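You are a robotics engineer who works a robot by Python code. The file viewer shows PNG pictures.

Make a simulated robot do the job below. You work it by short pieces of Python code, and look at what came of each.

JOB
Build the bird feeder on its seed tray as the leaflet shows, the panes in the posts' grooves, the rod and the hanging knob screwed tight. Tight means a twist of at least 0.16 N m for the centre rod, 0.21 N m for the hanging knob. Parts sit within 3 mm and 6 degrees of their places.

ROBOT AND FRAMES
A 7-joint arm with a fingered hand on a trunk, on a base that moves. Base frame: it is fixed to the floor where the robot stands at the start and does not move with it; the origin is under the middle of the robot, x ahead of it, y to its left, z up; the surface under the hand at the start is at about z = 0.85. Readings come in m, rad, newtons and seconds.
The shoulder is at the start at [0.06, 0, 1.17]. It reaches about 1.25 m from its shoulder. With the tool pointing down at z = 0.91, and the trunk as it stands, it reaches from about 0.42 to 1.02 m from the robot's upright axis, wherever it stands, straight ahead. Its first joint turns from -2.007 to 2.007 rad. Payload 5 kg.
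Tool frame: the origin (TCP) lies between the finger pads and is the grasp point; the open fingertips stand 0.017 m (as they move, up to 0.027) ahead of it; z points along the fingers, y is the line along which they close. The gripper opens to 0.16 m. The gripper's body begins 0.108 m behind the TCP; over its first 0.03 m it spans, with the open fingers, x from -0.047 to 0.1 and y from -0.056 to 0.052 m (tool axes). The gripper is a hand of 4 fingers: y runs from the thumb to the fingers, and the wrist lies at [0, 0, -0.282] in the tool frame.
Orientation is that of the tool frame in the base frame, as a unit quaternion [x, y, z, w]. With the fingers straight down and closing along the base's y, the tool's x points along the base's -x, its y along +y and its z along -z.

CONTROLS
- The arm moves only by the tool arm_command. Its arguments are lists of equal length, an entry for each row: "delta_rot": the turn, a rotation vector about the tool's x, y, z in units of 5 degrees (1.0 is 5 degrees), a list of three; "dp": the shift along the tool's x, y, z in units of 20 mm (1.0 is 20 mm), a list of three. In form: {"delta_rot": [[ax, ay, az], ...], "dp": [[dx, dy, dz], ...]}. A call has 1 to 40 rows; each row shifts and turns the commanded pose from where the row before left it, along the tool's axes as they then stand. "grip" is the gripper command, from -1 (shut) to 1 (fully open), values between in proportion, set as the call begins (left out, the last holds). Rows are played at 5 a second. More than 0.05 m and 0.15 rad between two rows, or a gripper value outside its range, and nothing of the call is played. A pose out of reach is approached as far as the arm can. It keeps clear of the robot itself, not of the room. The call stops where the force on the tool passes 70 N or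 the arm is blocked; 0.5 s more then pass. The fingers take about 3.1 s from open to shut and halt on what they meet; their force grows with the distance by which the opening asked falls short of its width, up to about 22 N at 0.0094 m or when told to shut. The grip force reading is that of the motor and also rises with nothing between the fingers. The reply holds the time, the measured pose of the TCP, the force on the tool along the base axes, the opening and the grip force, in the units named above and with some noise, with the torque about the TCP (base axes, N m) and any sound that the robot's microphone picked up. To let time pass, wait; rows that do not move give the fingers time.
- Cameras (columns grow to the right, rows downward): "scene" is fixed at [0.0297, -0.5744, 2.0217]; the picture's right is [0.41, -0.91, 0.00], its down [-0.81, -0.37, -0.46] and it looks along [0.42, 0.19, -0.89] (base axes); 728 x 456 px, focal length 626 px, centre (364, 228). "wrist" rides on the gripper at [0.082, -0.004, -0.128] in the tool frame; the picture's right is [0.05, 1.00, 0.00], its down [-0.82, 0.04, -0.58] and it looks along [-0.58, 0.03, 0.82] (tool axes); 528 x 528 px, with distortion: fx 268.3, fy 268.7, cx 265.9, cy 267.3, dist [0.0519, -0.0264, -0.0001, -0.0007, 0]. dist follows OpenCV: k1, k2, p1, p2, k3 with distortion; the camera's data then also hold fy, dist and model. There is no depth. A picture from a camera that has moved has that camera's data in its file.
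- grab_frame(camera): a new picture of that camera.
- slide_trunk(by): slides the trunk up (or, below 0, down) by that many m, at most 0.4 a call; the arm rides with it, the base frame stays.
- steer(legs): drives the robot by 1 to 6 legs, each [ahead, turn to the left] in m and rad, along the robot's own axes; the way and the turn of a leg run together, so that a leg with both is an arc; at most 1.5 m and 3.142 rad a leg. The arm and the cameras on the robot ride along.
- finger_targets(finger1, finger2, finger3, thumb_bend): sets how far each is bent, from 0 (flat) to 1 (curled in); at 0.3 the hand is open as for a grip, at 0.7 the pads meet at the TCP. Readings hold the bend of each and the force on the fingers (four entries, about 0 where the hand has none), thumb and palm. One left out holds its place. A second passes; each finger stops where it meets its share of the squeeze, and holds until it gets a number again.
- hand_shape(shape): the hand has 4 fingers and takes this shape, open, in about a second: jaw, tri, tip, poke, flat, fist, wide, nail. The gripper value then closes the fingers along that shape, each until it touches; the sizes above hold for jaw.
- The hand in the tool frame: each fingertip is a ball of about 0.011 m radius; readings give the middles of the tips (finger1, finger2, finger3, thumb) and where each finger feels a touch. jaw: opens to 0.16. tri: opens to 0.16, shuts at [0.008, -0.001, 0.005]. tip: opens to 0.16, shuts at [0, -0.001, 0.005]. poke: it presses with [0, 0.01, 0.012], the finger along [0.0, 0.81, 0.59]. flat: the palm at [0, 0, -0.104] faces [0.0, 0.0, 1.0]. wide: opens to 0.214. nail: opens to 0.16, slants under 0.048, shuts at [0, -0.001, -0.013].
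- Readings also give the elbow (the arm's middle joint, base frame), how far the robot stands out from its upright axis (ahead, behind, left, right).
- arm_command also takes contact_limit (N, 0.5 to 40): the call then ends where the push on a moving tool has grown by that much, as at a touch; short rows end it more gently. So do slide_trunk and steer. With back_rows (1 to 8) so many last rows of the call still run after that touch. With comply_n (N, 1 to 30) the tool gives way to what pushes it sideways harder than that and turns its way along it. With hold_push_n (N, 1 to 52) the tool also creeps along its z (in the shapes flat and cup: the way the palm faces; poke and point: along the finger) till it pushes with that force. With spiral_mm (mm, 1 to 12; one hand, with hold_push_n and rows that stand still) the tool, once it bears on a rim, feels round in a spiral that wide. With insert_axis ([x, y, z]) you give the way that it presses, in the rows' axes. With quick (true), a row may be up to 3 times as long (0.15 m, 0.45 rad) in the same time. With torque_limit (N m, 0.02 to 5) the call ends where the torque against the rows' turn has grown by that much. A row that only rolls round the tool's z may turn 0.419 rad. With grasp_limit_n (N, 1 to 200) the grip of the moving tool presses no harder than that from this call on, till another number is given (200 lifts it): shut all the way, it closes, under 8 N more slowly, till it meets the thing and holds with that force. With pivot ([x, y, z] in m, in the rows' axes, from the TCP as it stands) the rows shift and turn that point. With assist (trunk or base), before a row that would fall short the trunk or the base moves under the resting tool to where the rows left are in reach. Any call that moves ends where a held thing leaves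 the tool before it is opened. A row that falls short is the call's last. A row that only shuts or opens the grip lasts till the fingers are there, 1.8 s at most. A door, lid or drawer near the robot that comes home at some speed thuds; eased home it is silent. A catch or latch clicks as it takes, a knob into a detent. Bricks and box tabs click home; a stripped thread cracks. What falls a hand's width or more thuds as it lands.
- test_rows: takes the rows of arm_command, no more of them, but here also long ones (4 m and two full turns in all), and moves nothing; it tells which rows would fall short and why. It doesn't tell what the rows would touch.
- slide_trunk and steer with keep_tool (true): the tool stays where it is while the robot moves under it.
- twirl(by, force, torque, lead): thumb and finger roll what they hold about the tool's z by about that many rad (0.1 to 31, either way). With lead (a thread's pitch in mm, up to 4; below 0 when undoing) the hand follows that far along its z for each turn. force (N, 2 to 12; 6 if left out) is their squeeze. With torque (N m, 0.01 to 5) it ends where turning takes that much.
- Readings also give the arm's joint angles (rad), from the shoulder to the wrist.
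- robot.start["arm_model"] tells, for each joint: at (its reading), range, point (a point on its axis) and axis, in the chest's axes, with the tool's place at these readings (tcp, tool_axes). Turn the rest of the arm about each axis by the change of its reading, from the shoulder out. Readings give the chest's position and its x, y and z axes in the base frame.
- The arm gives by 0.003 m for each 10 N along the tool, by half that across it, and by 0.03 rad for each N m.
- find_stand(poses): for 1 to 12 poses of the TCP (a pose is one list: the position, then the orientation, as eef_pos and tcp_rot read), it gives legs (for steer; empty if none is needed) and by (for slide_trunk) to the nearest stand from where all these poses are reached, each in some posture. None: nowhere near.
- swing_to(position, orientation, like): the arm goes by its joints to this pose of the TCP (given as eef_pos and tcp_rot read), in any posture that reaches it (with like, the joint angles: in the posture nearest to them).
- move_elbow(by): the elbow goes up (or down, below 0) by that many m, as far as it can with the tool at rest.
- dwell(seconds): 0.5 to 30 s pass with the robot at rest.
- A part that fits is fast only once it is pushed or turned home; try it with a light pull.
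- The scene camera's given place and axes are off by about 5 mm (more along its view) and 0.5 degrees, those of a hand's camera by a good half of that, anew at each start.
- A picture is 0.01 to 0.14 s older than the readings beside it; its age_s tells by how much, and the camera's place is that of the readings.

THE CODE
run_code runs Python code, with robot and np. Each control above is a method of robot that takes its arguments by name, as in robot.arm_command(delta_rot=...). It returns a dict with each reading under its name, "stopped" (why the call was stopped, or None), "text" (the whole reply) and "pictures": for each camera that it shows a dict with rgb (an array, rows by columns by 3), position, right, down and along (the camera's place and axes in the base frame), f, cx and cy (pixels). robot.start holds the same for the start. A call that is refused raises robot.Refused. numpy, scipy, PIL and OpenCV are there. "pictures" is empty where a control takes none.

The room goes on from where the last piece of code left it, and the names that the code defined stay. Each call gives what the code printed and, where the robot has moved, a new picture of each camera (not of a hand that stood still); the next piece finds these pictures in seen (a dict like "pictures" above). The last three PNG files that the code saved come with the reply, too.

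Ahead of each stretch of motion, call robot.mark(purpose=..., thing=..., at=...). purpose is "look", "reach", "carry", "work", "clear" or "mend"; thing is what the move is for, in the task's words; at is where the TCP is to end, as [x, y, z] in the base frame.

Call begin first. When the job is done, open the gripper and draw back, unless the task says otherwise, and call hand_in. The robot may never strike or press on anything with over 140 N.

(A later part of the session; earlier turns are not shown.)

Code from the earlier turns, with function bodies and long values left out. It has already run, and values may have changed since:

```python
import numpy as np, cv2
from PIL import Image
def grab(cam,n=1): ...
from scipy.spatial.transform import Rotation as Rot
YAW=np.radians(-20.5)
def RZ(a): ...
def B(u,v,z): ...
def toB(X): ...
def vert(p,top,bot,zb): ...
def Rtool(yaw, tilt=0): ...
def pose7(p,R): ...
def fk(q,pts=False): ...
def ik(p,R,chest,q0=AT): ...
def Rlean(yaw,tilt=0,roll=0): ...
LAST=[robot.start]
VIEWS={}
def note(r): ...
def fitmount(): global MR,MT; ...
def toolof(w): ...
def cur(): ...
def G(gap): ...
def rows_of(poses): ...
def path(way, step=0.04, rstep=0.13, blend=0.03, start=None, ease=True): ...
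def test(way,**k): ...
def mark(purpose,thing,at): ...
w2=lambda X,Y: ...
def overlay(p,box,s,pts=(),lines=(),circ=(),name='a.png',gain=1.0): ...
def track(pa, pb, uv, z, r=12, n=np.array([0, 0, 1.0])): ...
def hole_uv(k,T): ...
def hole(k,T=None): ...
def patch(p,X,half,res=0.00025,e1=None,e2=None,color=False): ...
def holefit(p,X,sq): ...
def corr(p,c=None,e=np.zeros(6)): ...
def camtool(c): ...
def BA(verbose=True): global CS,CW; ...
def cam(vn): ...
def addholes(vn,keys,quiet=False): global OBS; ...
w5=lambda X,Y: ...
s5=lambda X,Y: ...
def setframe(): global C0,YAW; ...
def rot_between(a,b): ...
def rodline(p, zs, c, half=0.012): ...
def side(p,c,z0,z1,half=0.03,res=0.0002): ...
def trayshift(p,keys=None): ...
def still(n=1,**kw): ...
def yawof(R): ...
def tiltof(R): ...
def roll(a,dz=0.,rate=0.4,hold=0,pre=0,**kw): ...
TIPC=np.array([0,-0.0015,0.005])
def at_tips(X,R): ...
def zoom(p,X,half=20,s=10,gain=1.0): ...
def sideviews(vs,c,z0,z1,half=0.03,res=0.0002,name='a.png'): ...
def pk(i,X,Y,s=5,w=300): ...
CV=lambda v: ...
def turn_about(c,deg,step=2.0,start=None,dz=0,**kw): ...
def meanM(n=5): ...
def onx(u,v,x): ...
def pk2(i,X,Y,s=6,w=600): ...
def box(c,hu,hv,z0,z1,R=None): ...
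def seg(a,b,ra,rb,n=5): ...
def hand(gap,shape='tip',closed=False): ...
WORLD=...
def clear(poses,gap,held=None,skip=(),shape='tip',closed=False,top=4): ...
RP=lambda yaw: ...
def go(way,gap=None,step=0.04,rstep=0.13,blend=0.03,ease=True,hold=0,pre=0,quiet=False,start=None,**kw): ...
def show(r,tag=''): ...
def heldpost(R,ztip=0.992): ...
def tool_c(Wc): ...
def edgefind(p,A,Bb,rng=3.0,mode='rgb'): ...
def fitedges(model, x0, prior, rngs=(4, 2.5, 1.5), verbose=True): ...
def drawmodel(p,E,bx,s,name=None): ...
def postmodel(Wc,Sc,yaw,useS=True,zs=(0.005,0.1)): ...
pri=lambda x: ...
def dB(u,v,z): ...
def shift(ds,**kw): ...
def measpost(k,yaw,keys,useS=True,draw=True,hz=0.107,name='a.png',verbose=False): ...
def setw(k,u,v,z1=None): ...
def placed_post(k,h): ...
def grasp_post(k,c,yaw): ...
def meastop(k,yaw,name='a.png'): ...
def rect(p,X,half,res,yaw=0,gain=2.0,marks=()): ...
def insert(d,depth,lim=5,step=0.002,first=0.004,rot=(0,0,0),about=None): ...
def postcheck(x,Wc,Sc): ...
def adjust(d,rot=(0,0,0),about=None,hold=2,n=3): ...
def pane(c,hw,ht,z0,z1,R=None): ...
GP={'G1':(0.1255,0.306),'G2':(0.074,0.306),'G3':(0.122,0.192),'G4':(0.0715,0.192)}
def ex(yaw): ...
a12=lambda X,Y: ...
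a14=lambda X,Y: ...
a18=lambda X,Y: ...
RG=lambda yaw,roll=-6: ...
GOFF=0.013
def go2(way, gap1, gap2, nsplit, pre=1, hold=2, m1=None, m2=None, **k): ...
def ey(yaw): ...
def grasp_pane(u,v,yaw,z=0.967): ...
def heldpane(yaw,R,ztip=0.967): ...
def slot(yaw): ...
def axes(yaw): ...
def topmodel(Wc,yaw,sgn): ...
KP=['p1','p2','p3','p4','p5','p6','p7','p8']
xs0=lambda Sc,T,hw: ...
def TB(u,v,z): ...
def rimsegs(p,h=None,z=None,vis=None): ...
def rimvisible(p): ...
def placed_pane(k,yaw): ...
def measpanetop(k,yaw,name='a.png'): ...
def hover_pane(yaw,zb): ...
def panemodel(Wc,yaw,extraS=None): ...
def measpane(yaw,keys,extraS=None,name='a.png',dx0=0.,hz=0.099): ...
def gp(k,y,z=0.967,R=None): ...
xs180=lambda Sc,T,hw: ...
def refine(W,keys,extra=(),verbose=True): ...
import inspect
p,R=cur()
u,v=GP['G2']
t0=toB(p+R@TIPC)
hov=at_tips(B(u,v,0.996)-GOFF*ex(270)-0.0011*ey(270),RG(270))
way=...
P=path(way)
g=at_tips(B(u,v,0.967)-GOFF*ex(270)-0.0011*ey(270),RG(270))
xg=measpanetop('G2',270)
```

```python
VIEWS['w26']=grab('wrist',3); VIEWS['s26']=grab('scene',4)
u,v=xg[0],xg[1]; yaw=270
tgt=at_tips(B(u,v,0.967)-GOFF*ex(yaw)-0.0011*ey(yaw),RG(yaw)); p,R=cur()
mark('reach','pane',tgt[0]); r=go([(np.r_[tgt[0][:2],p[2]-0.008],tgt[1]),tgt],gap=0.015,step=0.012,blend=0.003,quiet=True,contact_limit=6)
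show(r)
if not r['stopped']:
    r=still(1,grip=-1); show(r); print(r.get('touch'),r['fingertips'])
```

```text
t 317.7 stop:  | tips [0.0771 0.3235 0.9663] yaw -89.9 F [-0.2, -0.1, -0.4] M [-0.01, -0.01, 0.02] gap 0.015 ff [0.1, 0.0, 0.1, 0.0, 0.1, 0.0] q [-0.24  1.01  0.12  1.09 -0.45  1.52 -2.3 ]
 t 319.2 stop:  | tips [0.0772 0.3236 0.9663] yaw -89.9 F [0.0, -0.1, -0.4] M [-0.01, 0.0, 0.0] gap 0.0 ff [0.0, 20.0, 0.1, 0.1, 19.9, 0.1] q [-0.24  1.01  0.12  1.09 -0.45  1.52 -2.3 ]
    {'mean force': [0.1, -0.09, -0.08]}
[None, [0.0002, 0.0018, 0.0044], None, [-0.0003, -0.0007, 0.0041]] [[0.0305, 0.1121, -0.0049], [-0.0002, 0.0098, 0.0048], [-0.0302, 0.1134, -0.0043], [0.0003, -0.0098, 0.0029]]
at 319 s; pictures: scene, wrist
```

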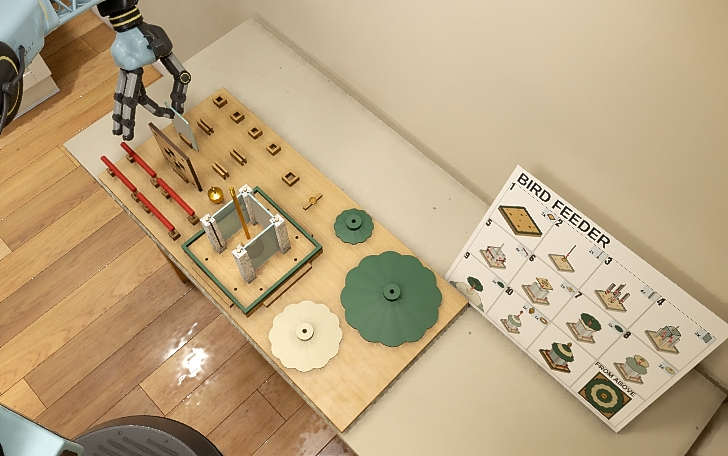

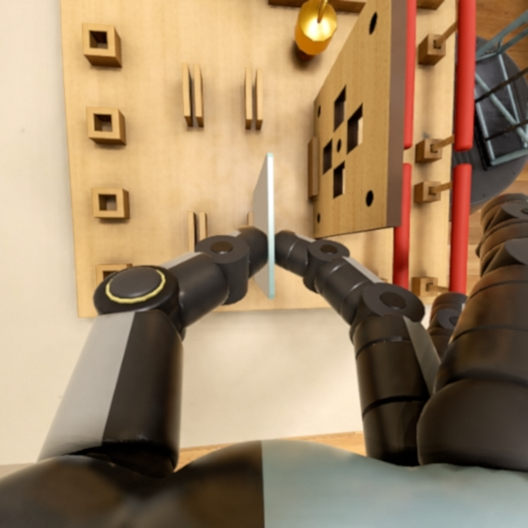

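```python
VIEWS['w27']=grab('wrist',3)
p,R=cur(); hov=hover_pane(270,1.020); held=heldpane(270,R)
way=[(p+[0,0,0.03],R),(p+[0,0,0.15],R),at_tips(B(-0.03,0.16,1.148),RG(270)),(hov[0]+[0,0,0.026],hov[1]),hov]
P=path(way,blend=0.02); clear(P,0.003,held=held,skip=('G2','board'),closed=True,top=8); print(test(way,blend=0.02)['text'][:200])
```

```text
clearance: [('P1pin', 'held', 6, 16.0), ('P2pin', 'held', 6, 16.0), ('P2', 'held', 11, 16.0), ('P1', 'held', 11, 16.0), ('rod', 'thumb', 12, 16.0), ('G1', 'held', 16, 16.0), ('G4', 'held', 16, 16.0), ('ceil', 'finger', 22, 0.0)] rows 16
every row is in reach
fingertips at the last pose, as now bent (base frame): [[0.287, -0.093, 1.155], [0.386, -0.116, 1.121], [0.305, -0.046, 1.123], [0.405, -0.123, 1.121]]
at 319 s; pictures: scene, wrist
```

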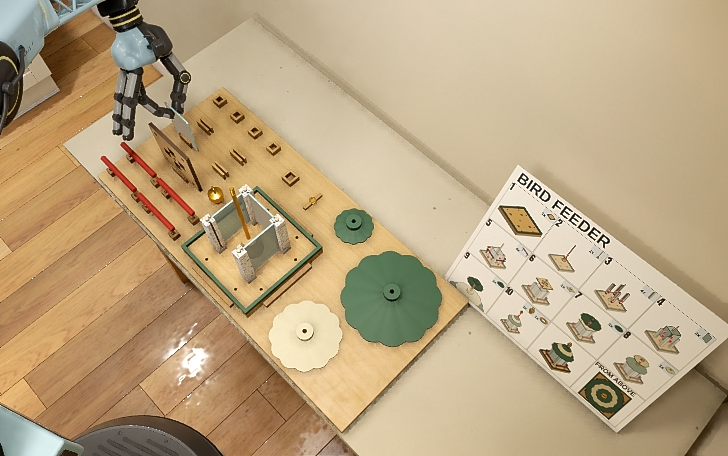

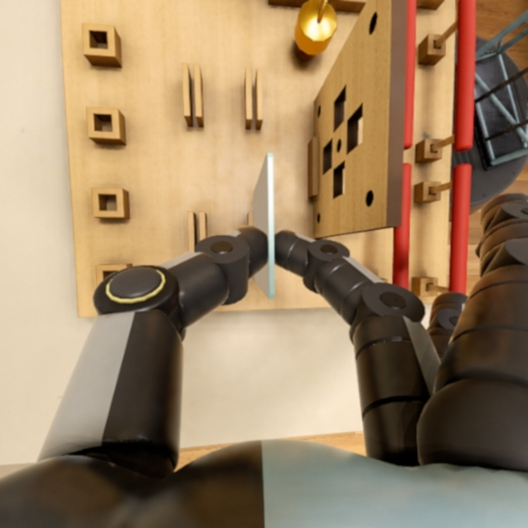

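```python
mark('carry','pane',hov[0])
r=go(way,blend=0.02,hold=3)
del WORLD['G2']
x,tops,Wc,Sc=measpane(270,KP,None,hz=0.098)
```

```text
t 323.2 stop:  | tips [-0.0436  0.0126  1.1202] yaw -90.7 F [-0.3, 0.0, 0.0] M [-0.01, 0.01, -0.04] gap 0.0 ff [0.1, 20.0, 0.1, 0.1, 20.0, 0.0] q [ 0.02  0.38  0.04  1.88 -0.5   1.27 -2.48]
    {'mean force': [0.28, -0.13, -0.09]}
refine [-1.  -0.3  1.  -1.9  3.9  0.6] ['p4'] rim 13 4 rms 0.14
edges [('to', -0.2), ('ti', 0.1), ('to', -0.0), ('ti', 0.1), ('to', 0.0), ('ti', -0.1), ('e+', 0.0), ('e-', -0.0), ('v+', 0.2), ('v+', -0.2), ('b', -0.0), ('v-', 0.2)]
post tops (x,y) [array([45.6, -0.1]), array([-45.5,   3.8])]
pane bottom corners [array([38.6,  2. , 16.7]), array([-39.4,   1.5,  17. ])] top centre [0.  1.6] rot(u,v,z) [ 0.2   0.08 -0.32] sd [0.3 0.6 0.8 6.1 2.8 2.3 0.2] hz 0.0954
at 323 s; pictures: scene, wrist, a.png, b.png
```

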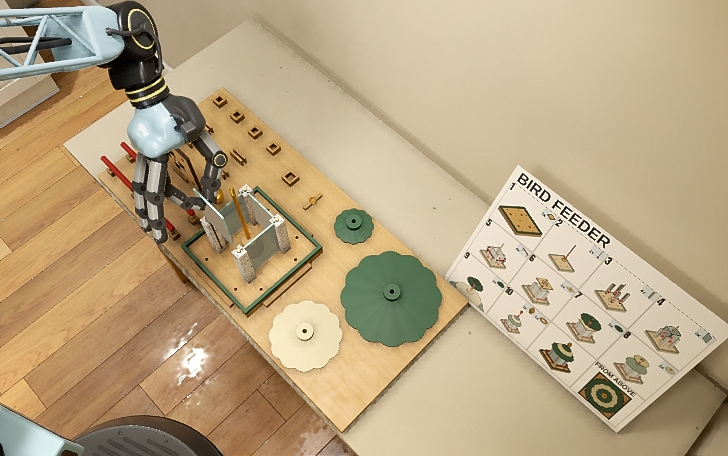

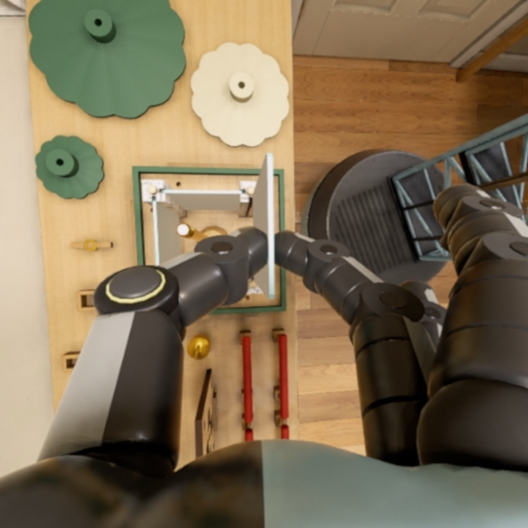

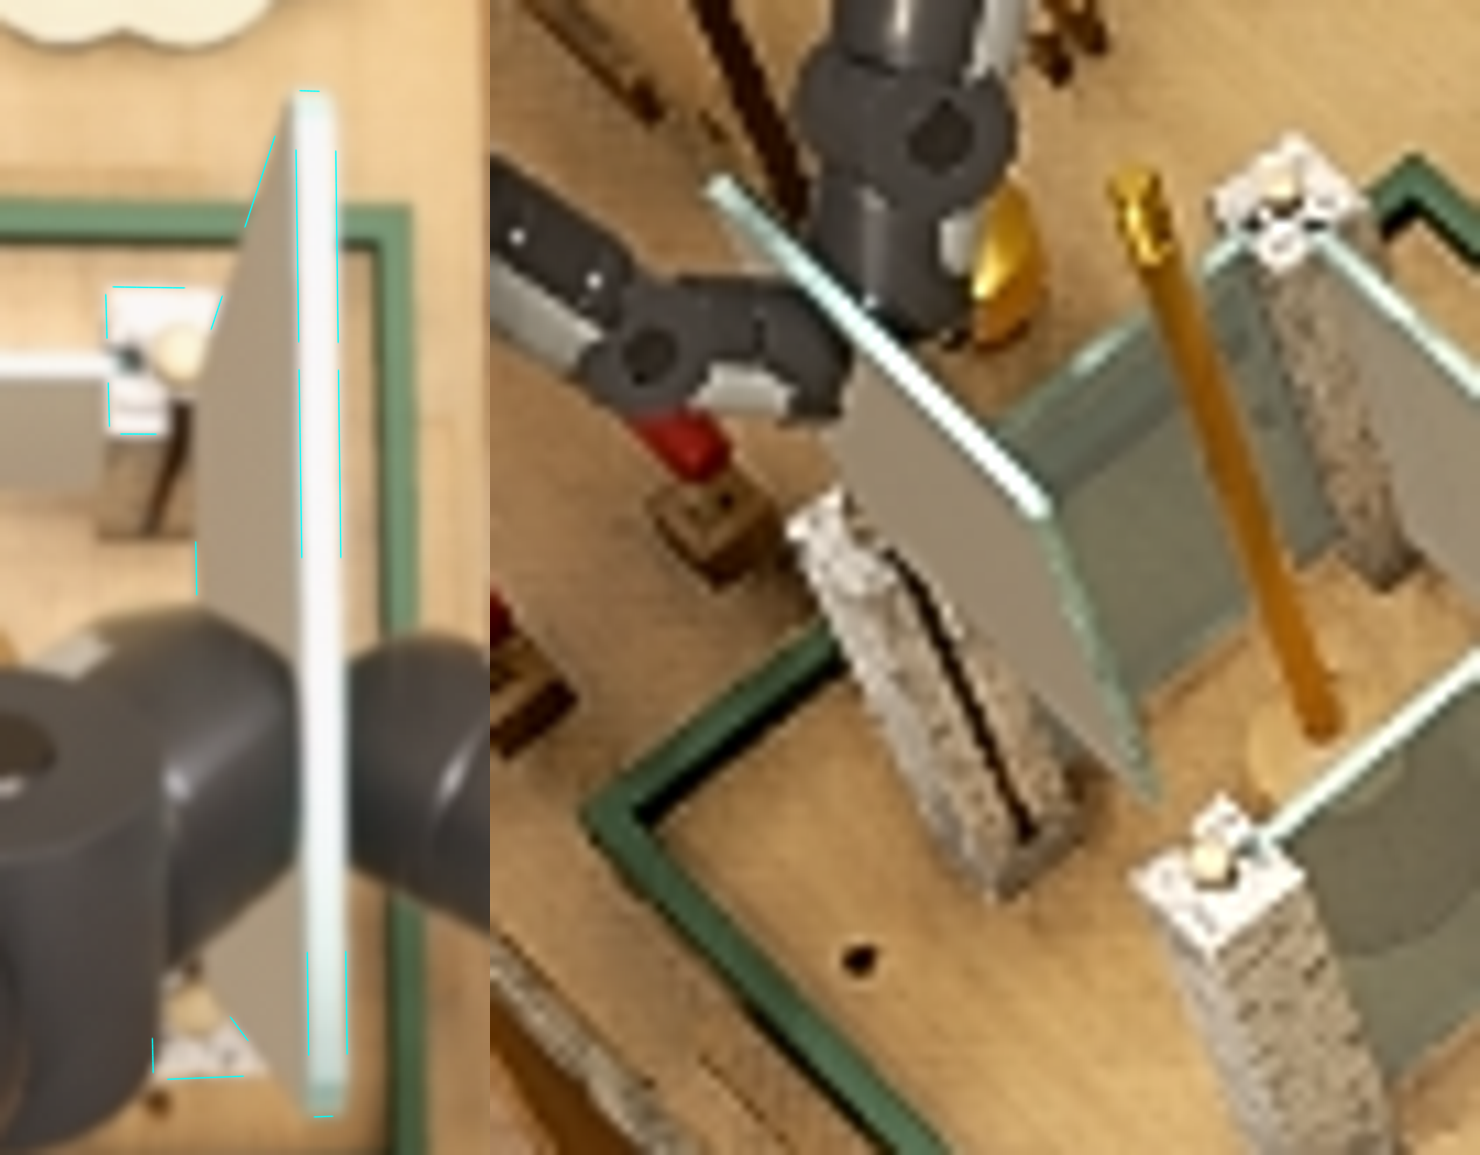

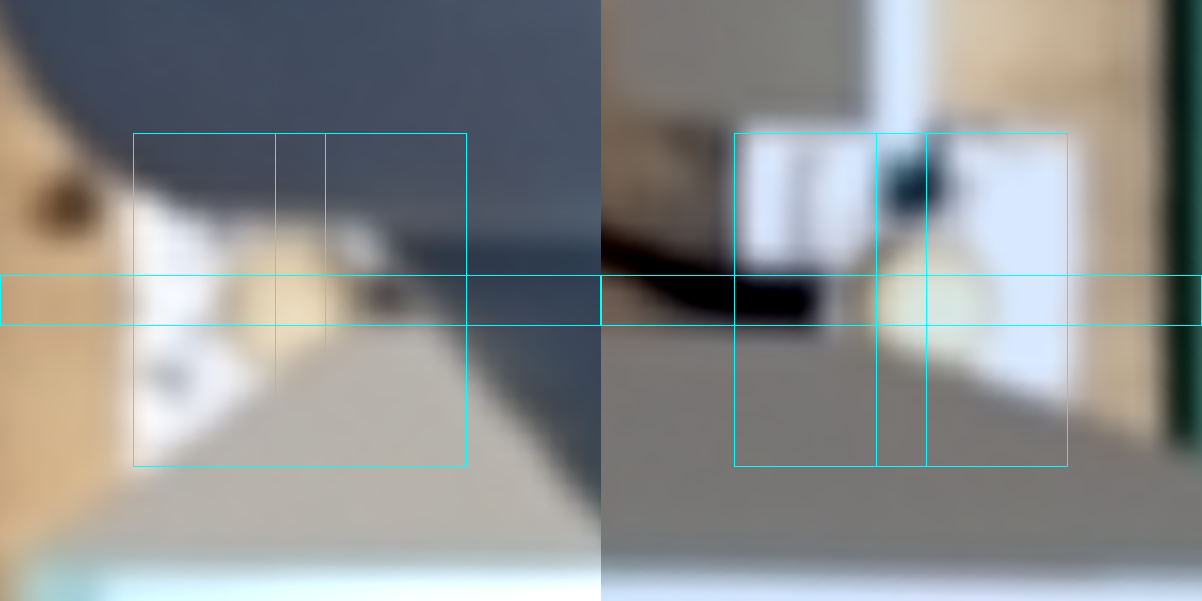

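```python
VIEWS['w28']=Wc['raw']; 
r=adjust(0.0004*ex(270)-0.0017*ey(270)+[0,0,-0.011],rot=(0,0,0.3),about=x[:3],n=4)
x,tops,Wc,Sc=measpane(270,KP,None,hz=0.097)
```

```text
t 324.5 stop:  | tips [-0.0417  0.0124  1.1101] yaw -90.8 F [0.2, 0.2, -0.1] M [0.0, -0.02, 0.01] gap 0.0 ff [0.1, 20.0, 0.0, 0.0, 20.0, 0.0] q [ 0.02  0.39  0.04  1.88 -0.51  1.25 -2.47]
    {'mean force': [-0.08, -0.06, -0.52]}
refine [-0.8 -0.2  0.4 -1.3  2.5 -0.2] ['p4'] rim 13 4 rms 0.15
edges [('to', -0.3), ('ti', 0.0), ('to', 0.1), ('ti', 0.1), ('to', 0.1), ('ti', -0.2), ('e+', 0.0), ('e-', -0.0), ('v+', 0.3), ('v+', -0.7), ('b', -0.0), ('v-', 0.2)]
post tops (x,y) [array([45.3,  0.2]), array([-45.5,   1.3])]
pane bottom corners [array([38.5, -0.4,  6. ]), array([-39.5,  -0.9,   6.3])] top centre [-0.1 -0.6] rot(u,v,z) [ 0.2  -0.01 -0.42] sd [0.3 0.6 0.8 6.3 2.9 2.6 0.2] hz 0.0954
at 325 s; pictures: scene, wrist, a.png, b.png
```

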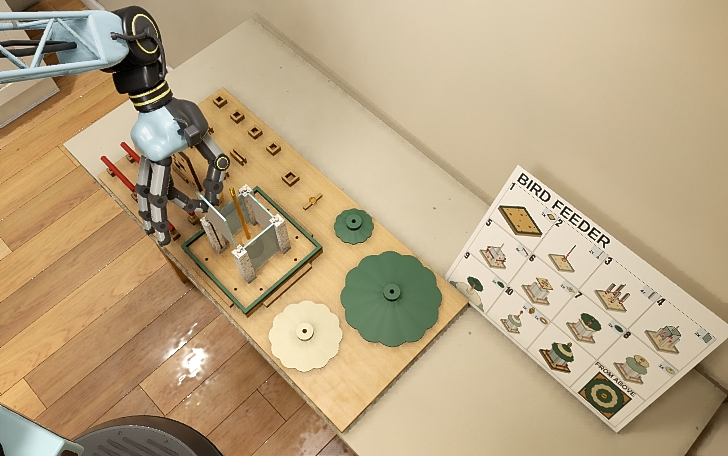

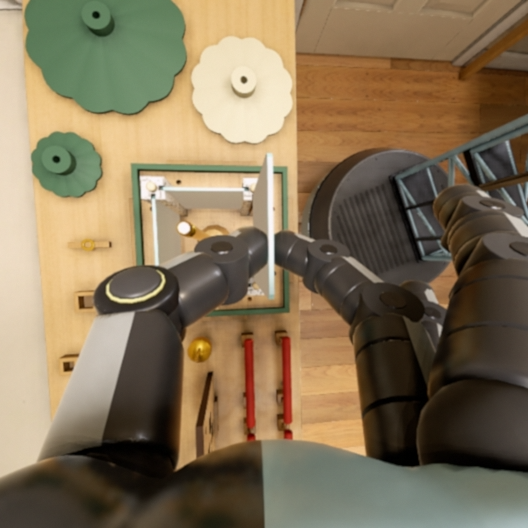

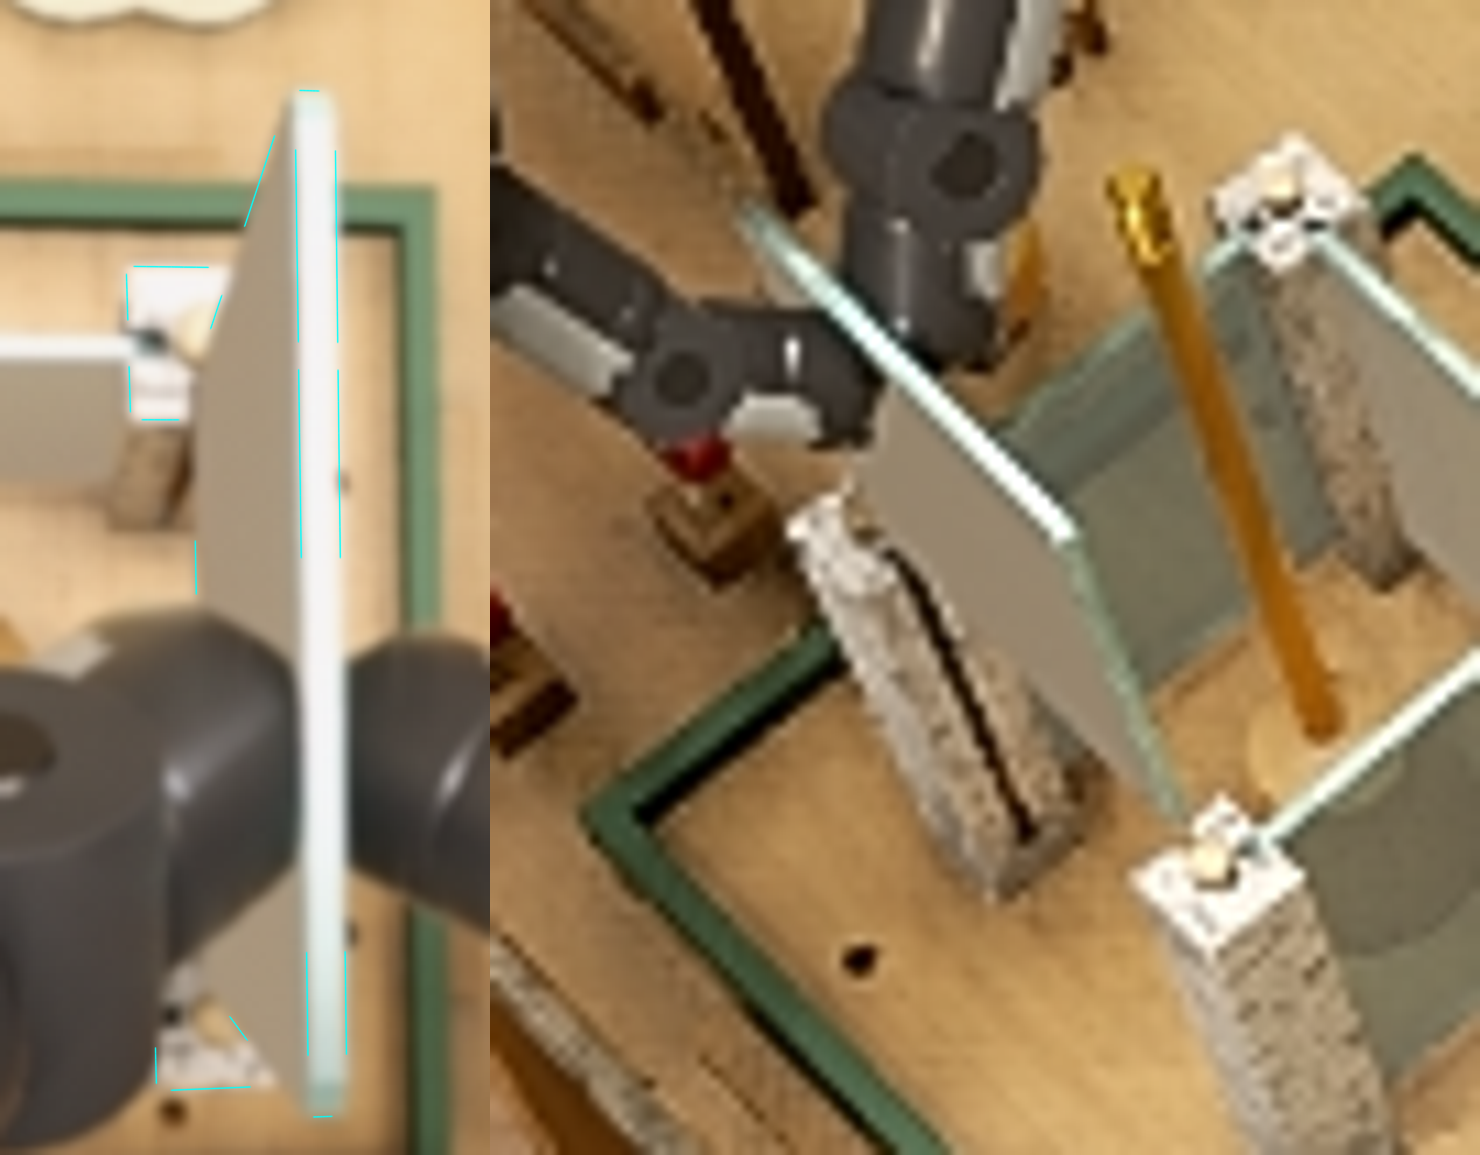

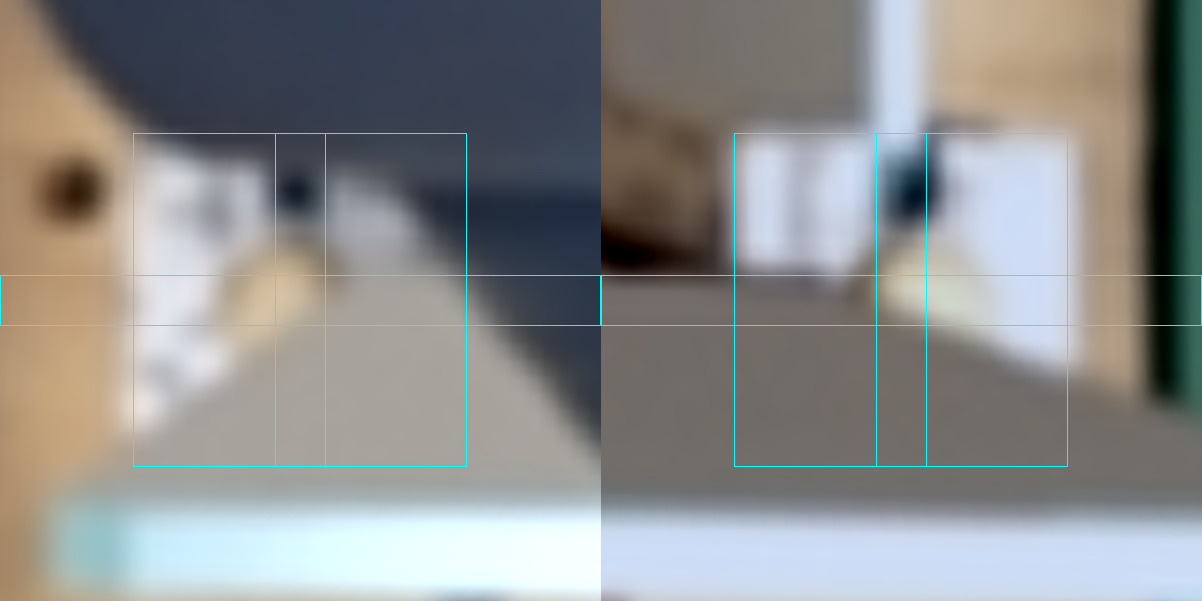

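```python
mark('carry','pane',B(-0.045,0.013,0.996))
r=insert(0.0003*ex(270)+0.0006*ey(270),0.018,lim=2,step=0.0015,first=0.001,rot=(-0.1,0,0.35),about=x[:3])
if not r['stopped']:
    r=shift([np.array([0,0,-0.101])],step=0.005,ease=False,contact_limit=4)
```

```text
t 326.9 stop: stopped in row 10: the force on the tool changed by as much as was ask | tips [-0.0431  0.012   1.1031] yaw -90.1 F [-0.1, 0.0, 0.6] M [-0.07, 0.03, -0.02] gap 0.0 ff [0.0, 20.5, 0.0, 0.1, 20.5, 0.1] q [ 0.02  0.4   0.04  1.89 -0.52  1.24 -2.46]
at 327 s; pictures: scene, wrist
```

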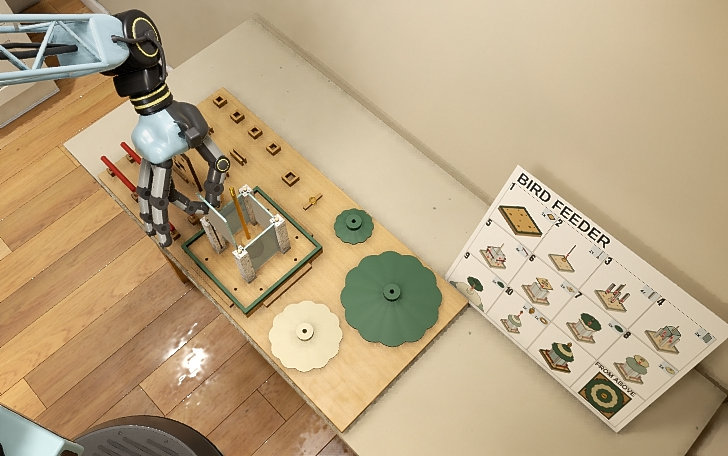

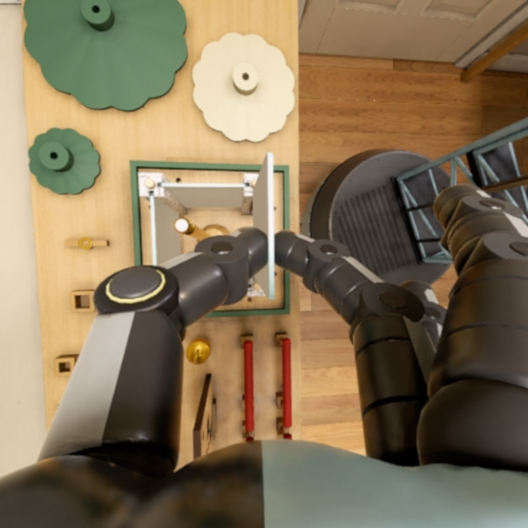

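```python
x,tops,Wc,Sc=measpane(270,KP,None,hz=0.0945)
print(LAST[0]['force'],LAST[0]['moment'])
```

```text
refine [ 0.1 -0.   0.9 -0.3 -0.6 -0.8] ['p4'] rim 14 4 rms 0.15
edges [('to', -0.0), ('ti', 0.0), ('to', -0.1), ('ti', 0.0), ('to', 0.2), ('ti', -0.1), ('e+', 0.0), ('e-', 0.1), ('v+', -0.2), ('v+', 0.2), ('b', 0.0), ('v-', -0.4)]
post tops (x,y) [array([47.9,  0.2]), array([-45.4,   1.4])]
pane bottom corners [array([39.6, -0.8,  0.8]), array([-38.4,  -0.6,  -0.1])] top centre [-0.6 -0.5] rot(u,v,z) [-0.64 -0.13  0.18] sd [0.4 0.9 0.8 9.2 3.9 2.5 0.2] hz 0.0947
[-0.1, 0.0, 0.6] [-0.07, 0.03, -0.02]
at 327 s; pictures: a.png, b.png
```

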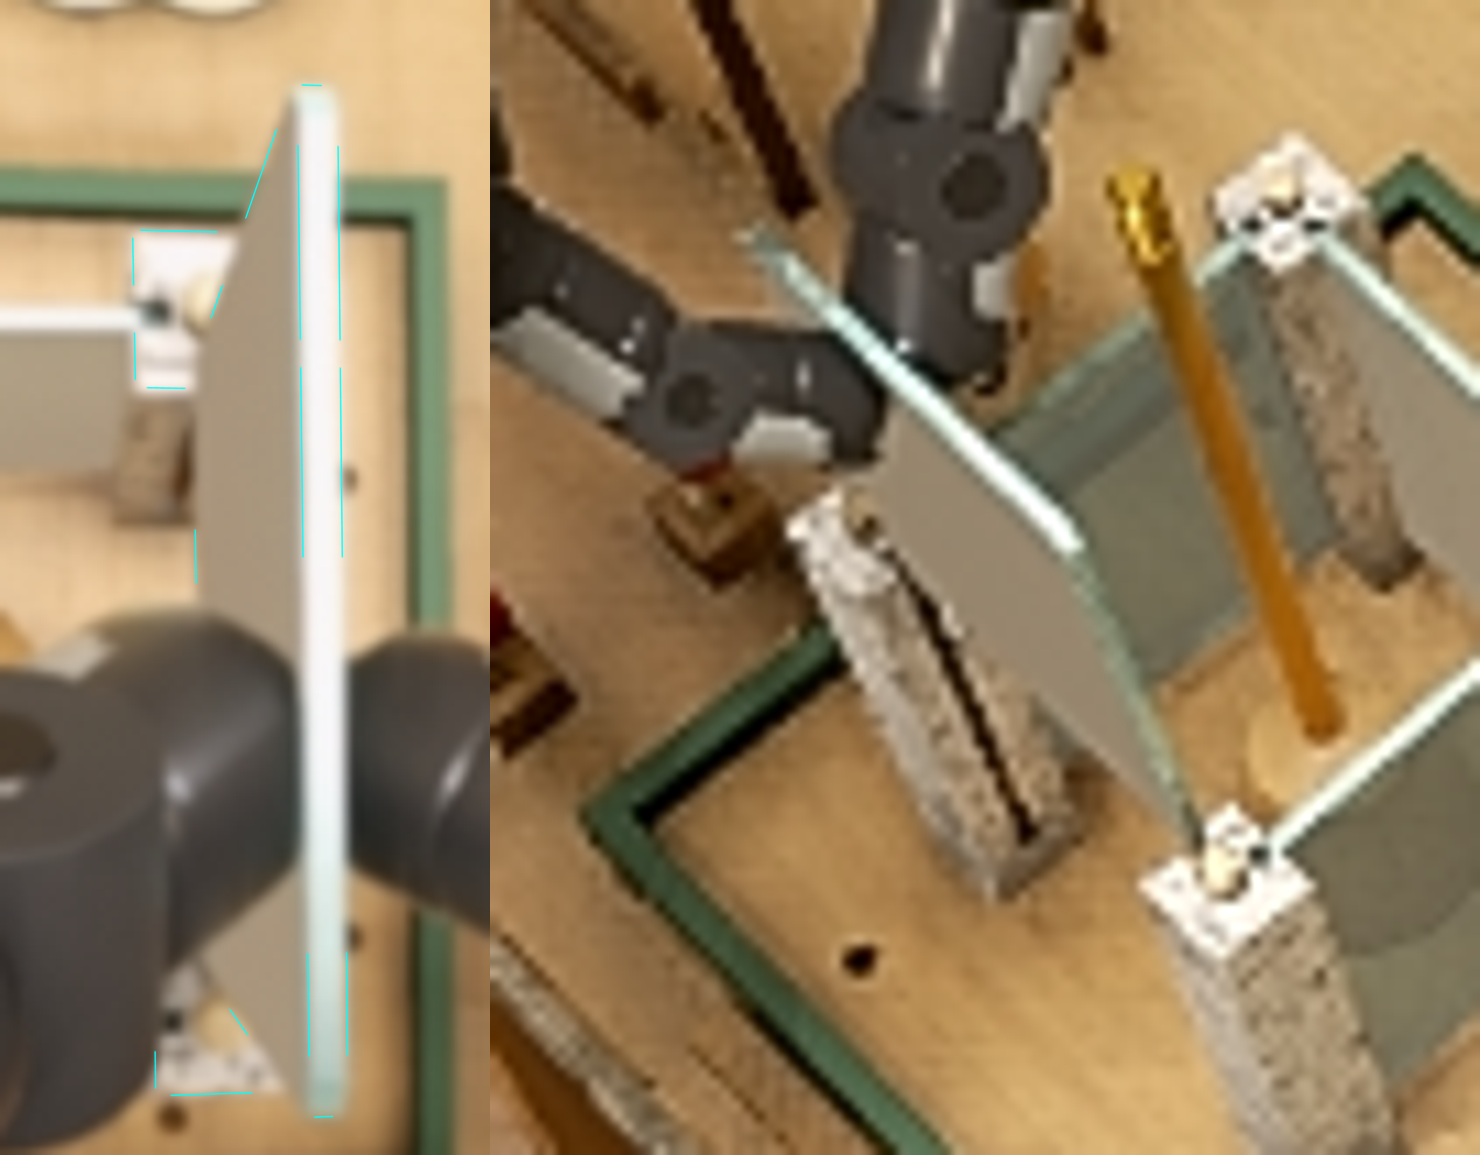

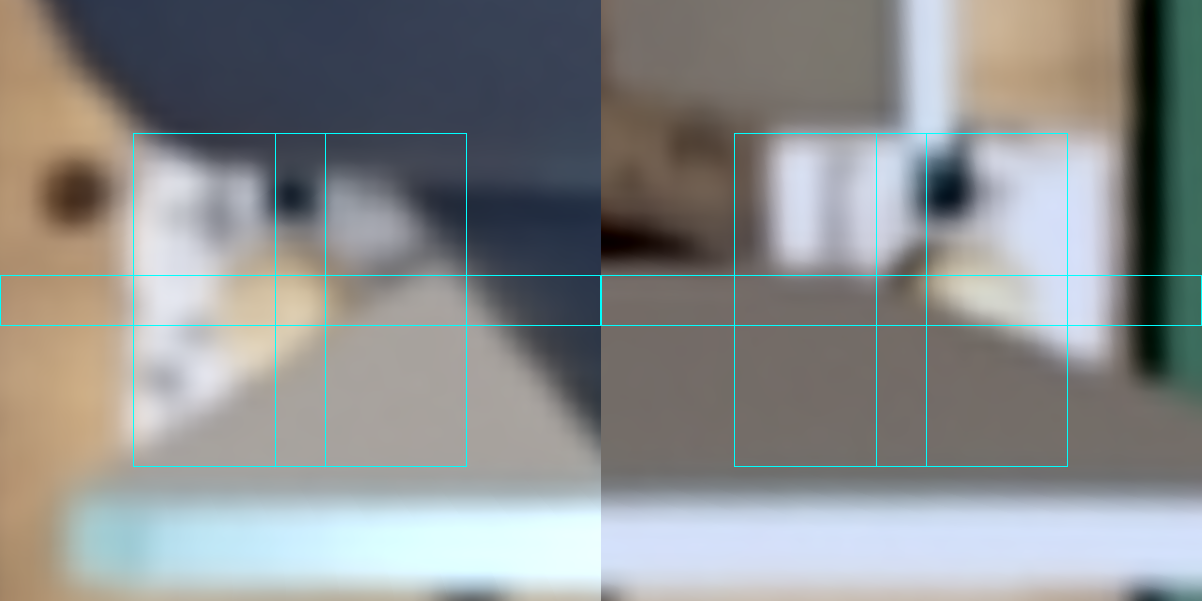

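```python
A_=VIEWS['w28']['f32']; B_=Wc['raw']['f32']
def cz(im,bx,s):
    x0,y0,x1,y1=bx; return np.array(Image.fromarray(np.clip(im[y0:y1,x0:x1],0,255).astype(np.uint8)).resize(((x1-x0)*s,(y1-y0)*s),Image.BICUBIC))
top=np.hstack([cz(A_,(240,145,285,205),12),cz(B_,(240,145,285,205),12)])
bot=np.hstack([cz(A_,(240,265,285,305),12),cz(B_,(240,265,285,305),12)])
im=np.vstack([top,bot]); 
for y in range(0,im.shape[0],60): im[y,::4]=(0,255,255)
for xx in range(0,im.shape[1],60): im[::4,xx]=(0,255,255)
Image.fromarray(im).save('a.png')
```

```text
at 327 s; pictures: a.png
```

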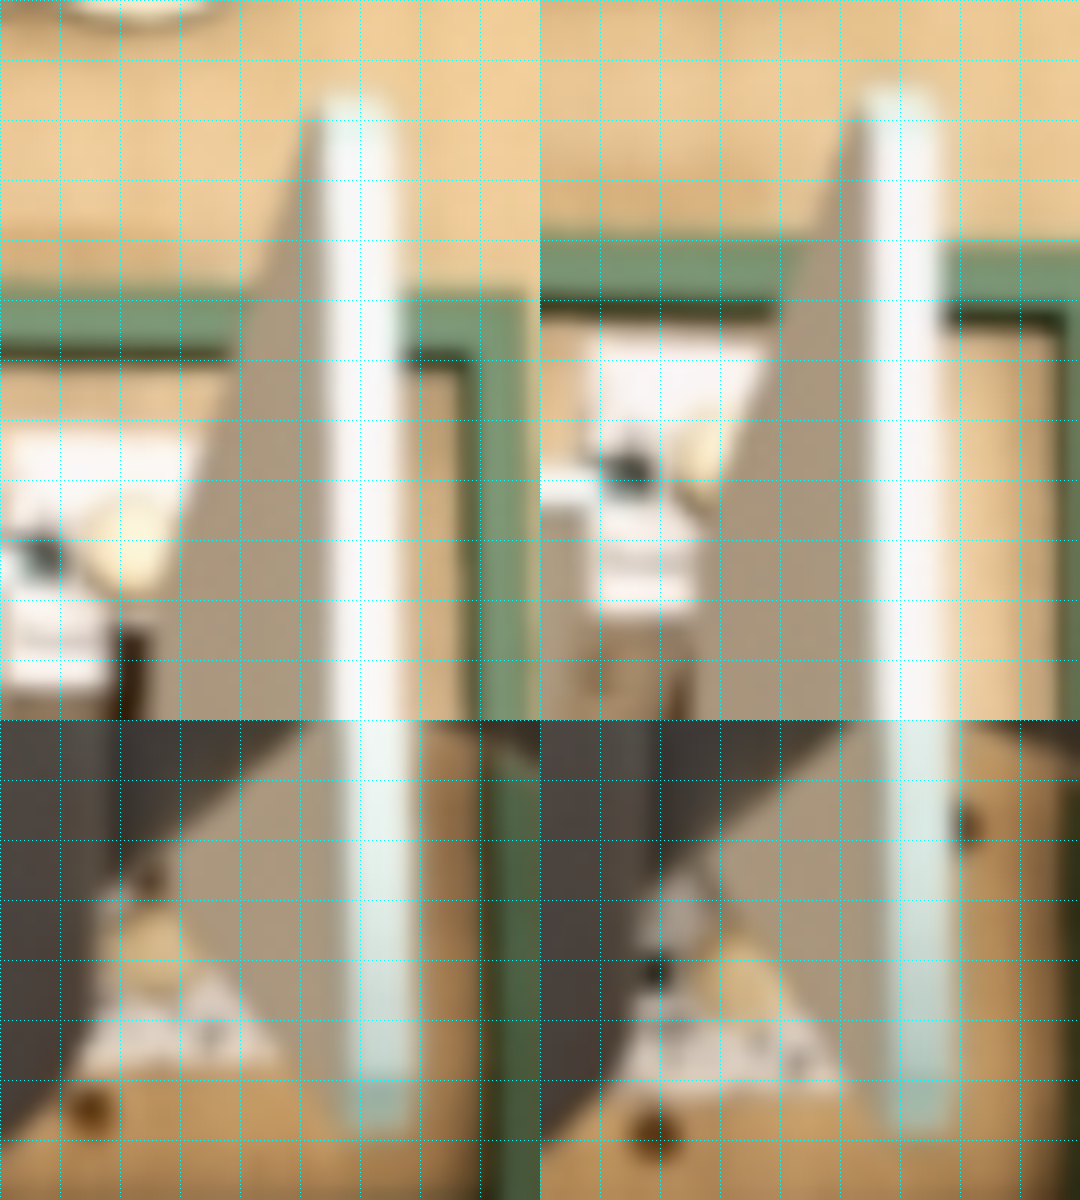

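```python
p,R=cur(); mark('mend','pane',p+[0,0,0.004])
c=p+R@TIPC; rv=RZ(YAW)@np.radians([1.4,0,0]); poses=[(p,R),(p+[0,0,0.002],R)]
for t in (0.4,0.8,1,1,1):
    Q=Rot.from_rotvec(rv*t).as_matrix(); poses.append((c+Q@(p-c)+[0,0,0.002+0.002*t]+0.0009*t*ey(270),Q@R))
show(note(robot.arm_command(**rows_of(poses))))
x,tops,Wc,Sc=measpane(270,KP,None,hz=0.095)
```

```text
t 328.2 stop:  | tips [-0.0419  0.011   1.1049] yaw -90.2 F [0.8, -0.1, -0.8] M [-0.01, 0.0, 0.04] gap 0.0 ff [0.1, 20.3, 0.1, 0.0, 20.4, 0.0] q [ 0.03  0.38  0.05  1.9  -0.5   1.23 -2.48]
    {'mean force': [-0.42, 0.02, 0.06]}
refine [-1.4  0.1  2.4 -0.1  3.   0.5] ['p4'] rim 14 4 rms 0.18
edges [('to', -0.1), ('ti', 0.1), ('to', 0.1), ('ti', 0.2), ('to', -0.1), ('ti', -0.1), ('e+', -0.0), ('e-', -0.1), ('v+', 0.1), ('v+', 0.4), ('b', -0.0), ('v-', 0.5)]
post tops (x,y) [array([45.8,  0. ]), array([-45.2,   2.7])]
pane bottom corners [array([38. ,  0.3,  2.2]), array([-40. ,   0.5,   3.7])] top centre [1.2 0.4] rot(u,v,z) [1.15 0.   0.14] sd [ 0.4  0.9  0.8 10.1  4.3  2.6  0.2] hz 0.0955
at 328 s; pictures: scene, wrist, a.png, b.png
```

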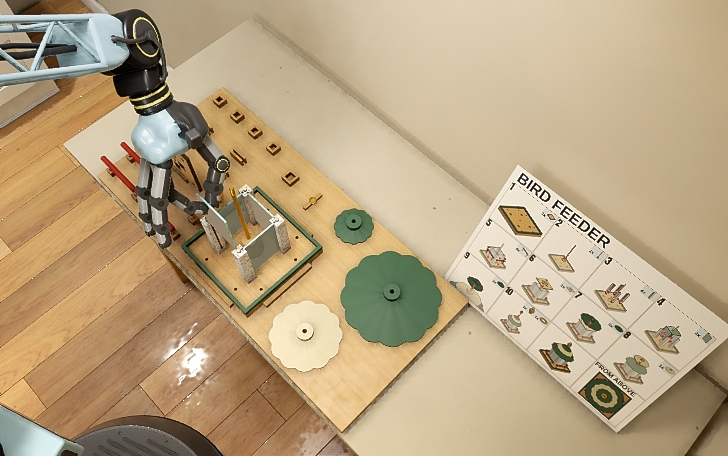

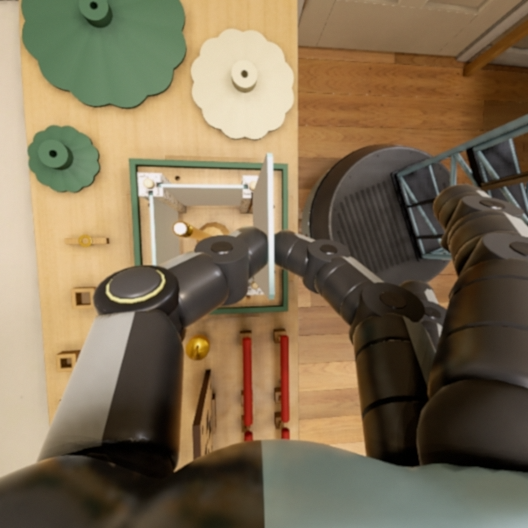

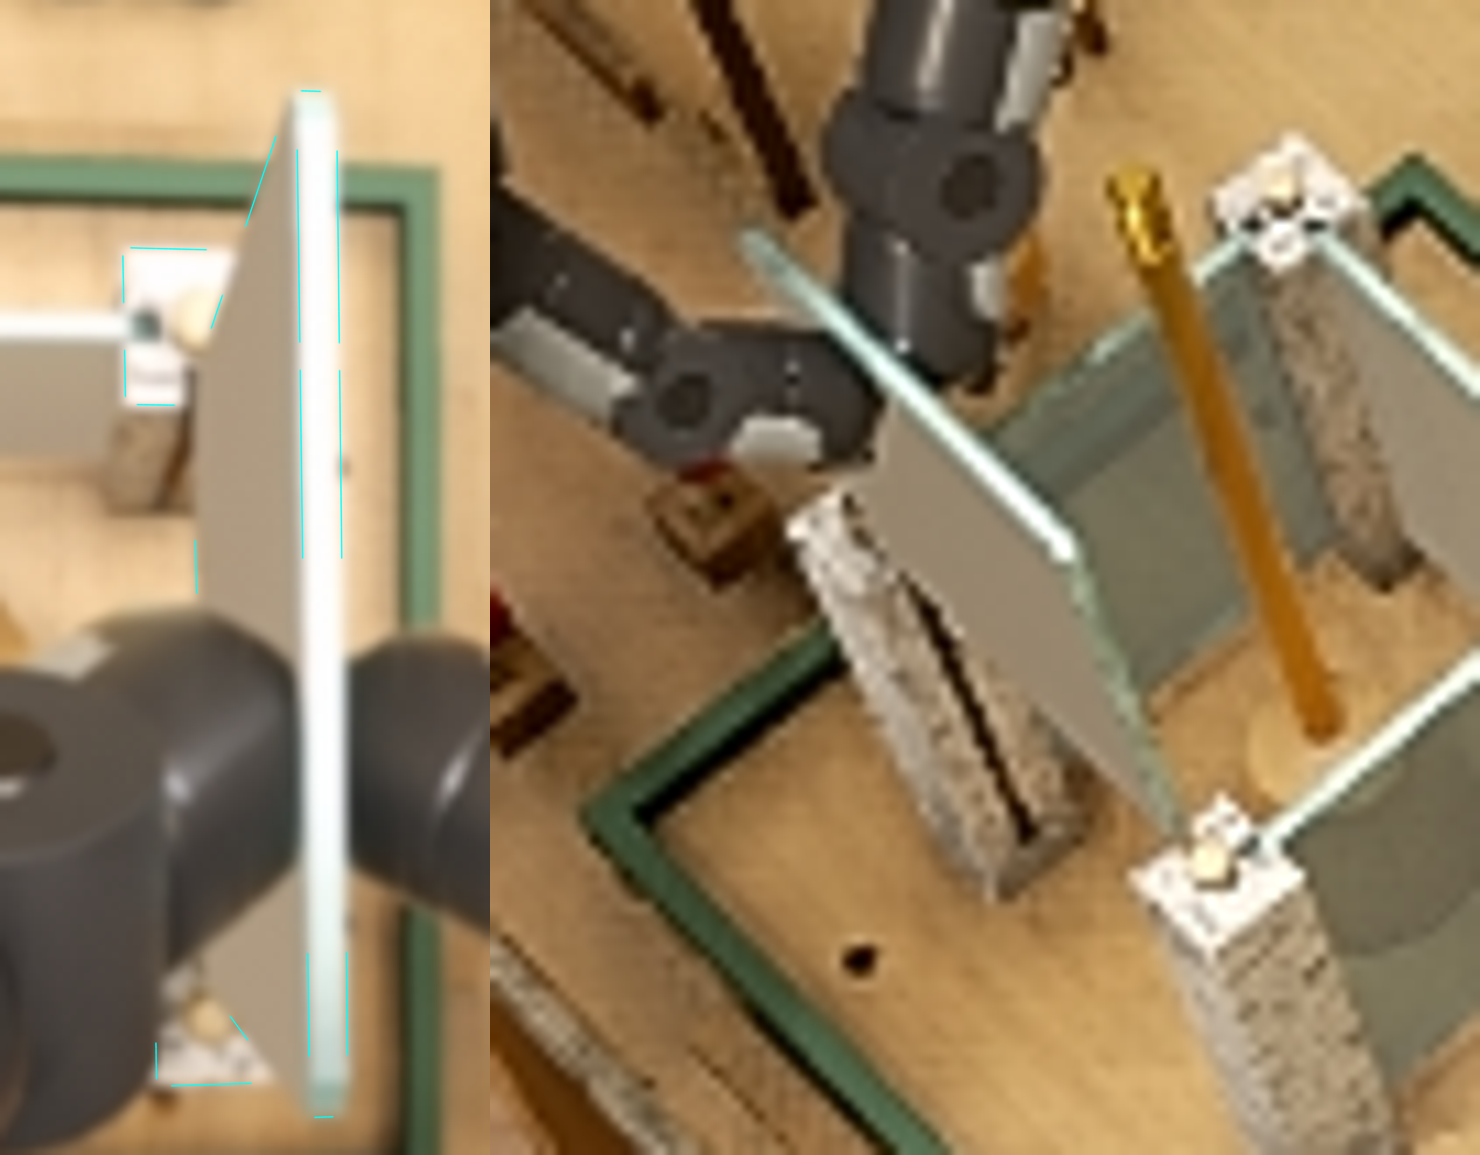

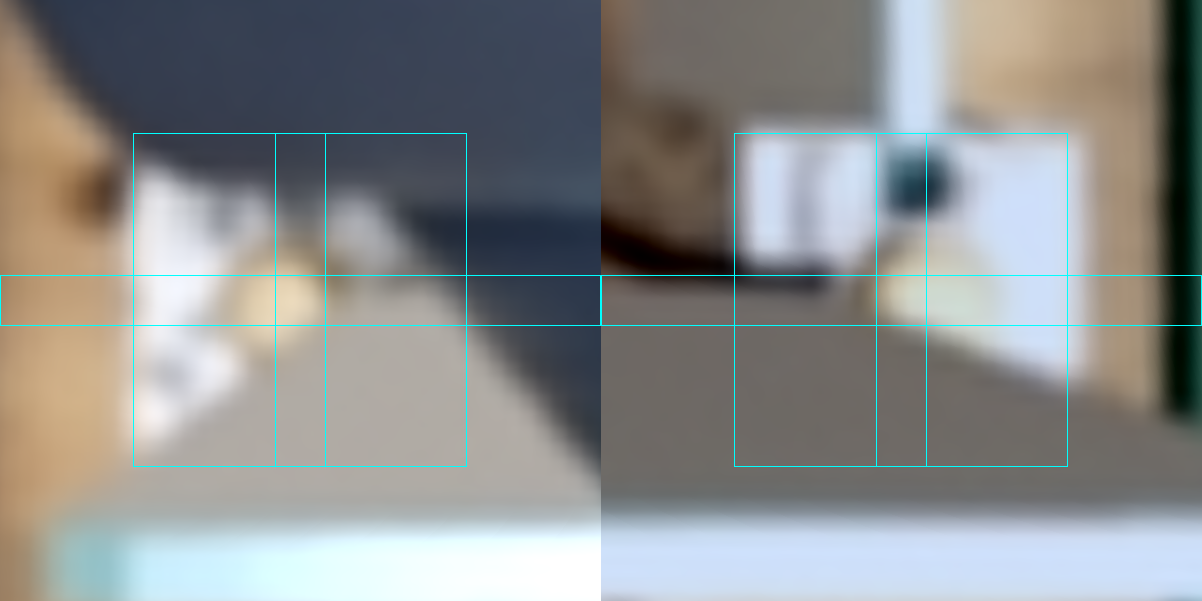

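```python
mark('carry','pane',B(-0.045,0.013,0.996))
r=insert(0.0010*ex(270)-0.0003*ey(270),0.016,lim=2,step=0.0015,first=0.0003,rot=(-1.15,0,-0.05),about=x[:3])
if not r['stopped']:
    r=shift([np.array([0,0,-0.099])],step=0.005,ease=False,contact_limit=4)
```

```text
t 331.5 stop:  | tips [-0.0425  0.0132  1.0901] yaw -90.2 F [0.4, -0.2, -0.1] M [0.01, 0.01, -0.02] gap 0.0 ff [0.1, 20.4, 0.1, 0.0, 20.4, 0.1] q [ 0.02  0.41  0.04  1.9  -0.52  1.21 -2.45]
 t 336.2 stop: stopped in row 20: the force on the tool changed by as much as was ask | tips [-0.0431  0.0134  0.9952] yaw -90.1 F [0.7, -0.1, 3.3] M [-0.03, -0.01, 0.01] gap 0.0 ff [0.1, 21.4, 0.0, 0.0, 21.9, 0.0] q [ 0.01  0.54  0.04  1.95 -0.56  1.06 -2.35]
at 336 s; pictures: scene, wrist
```

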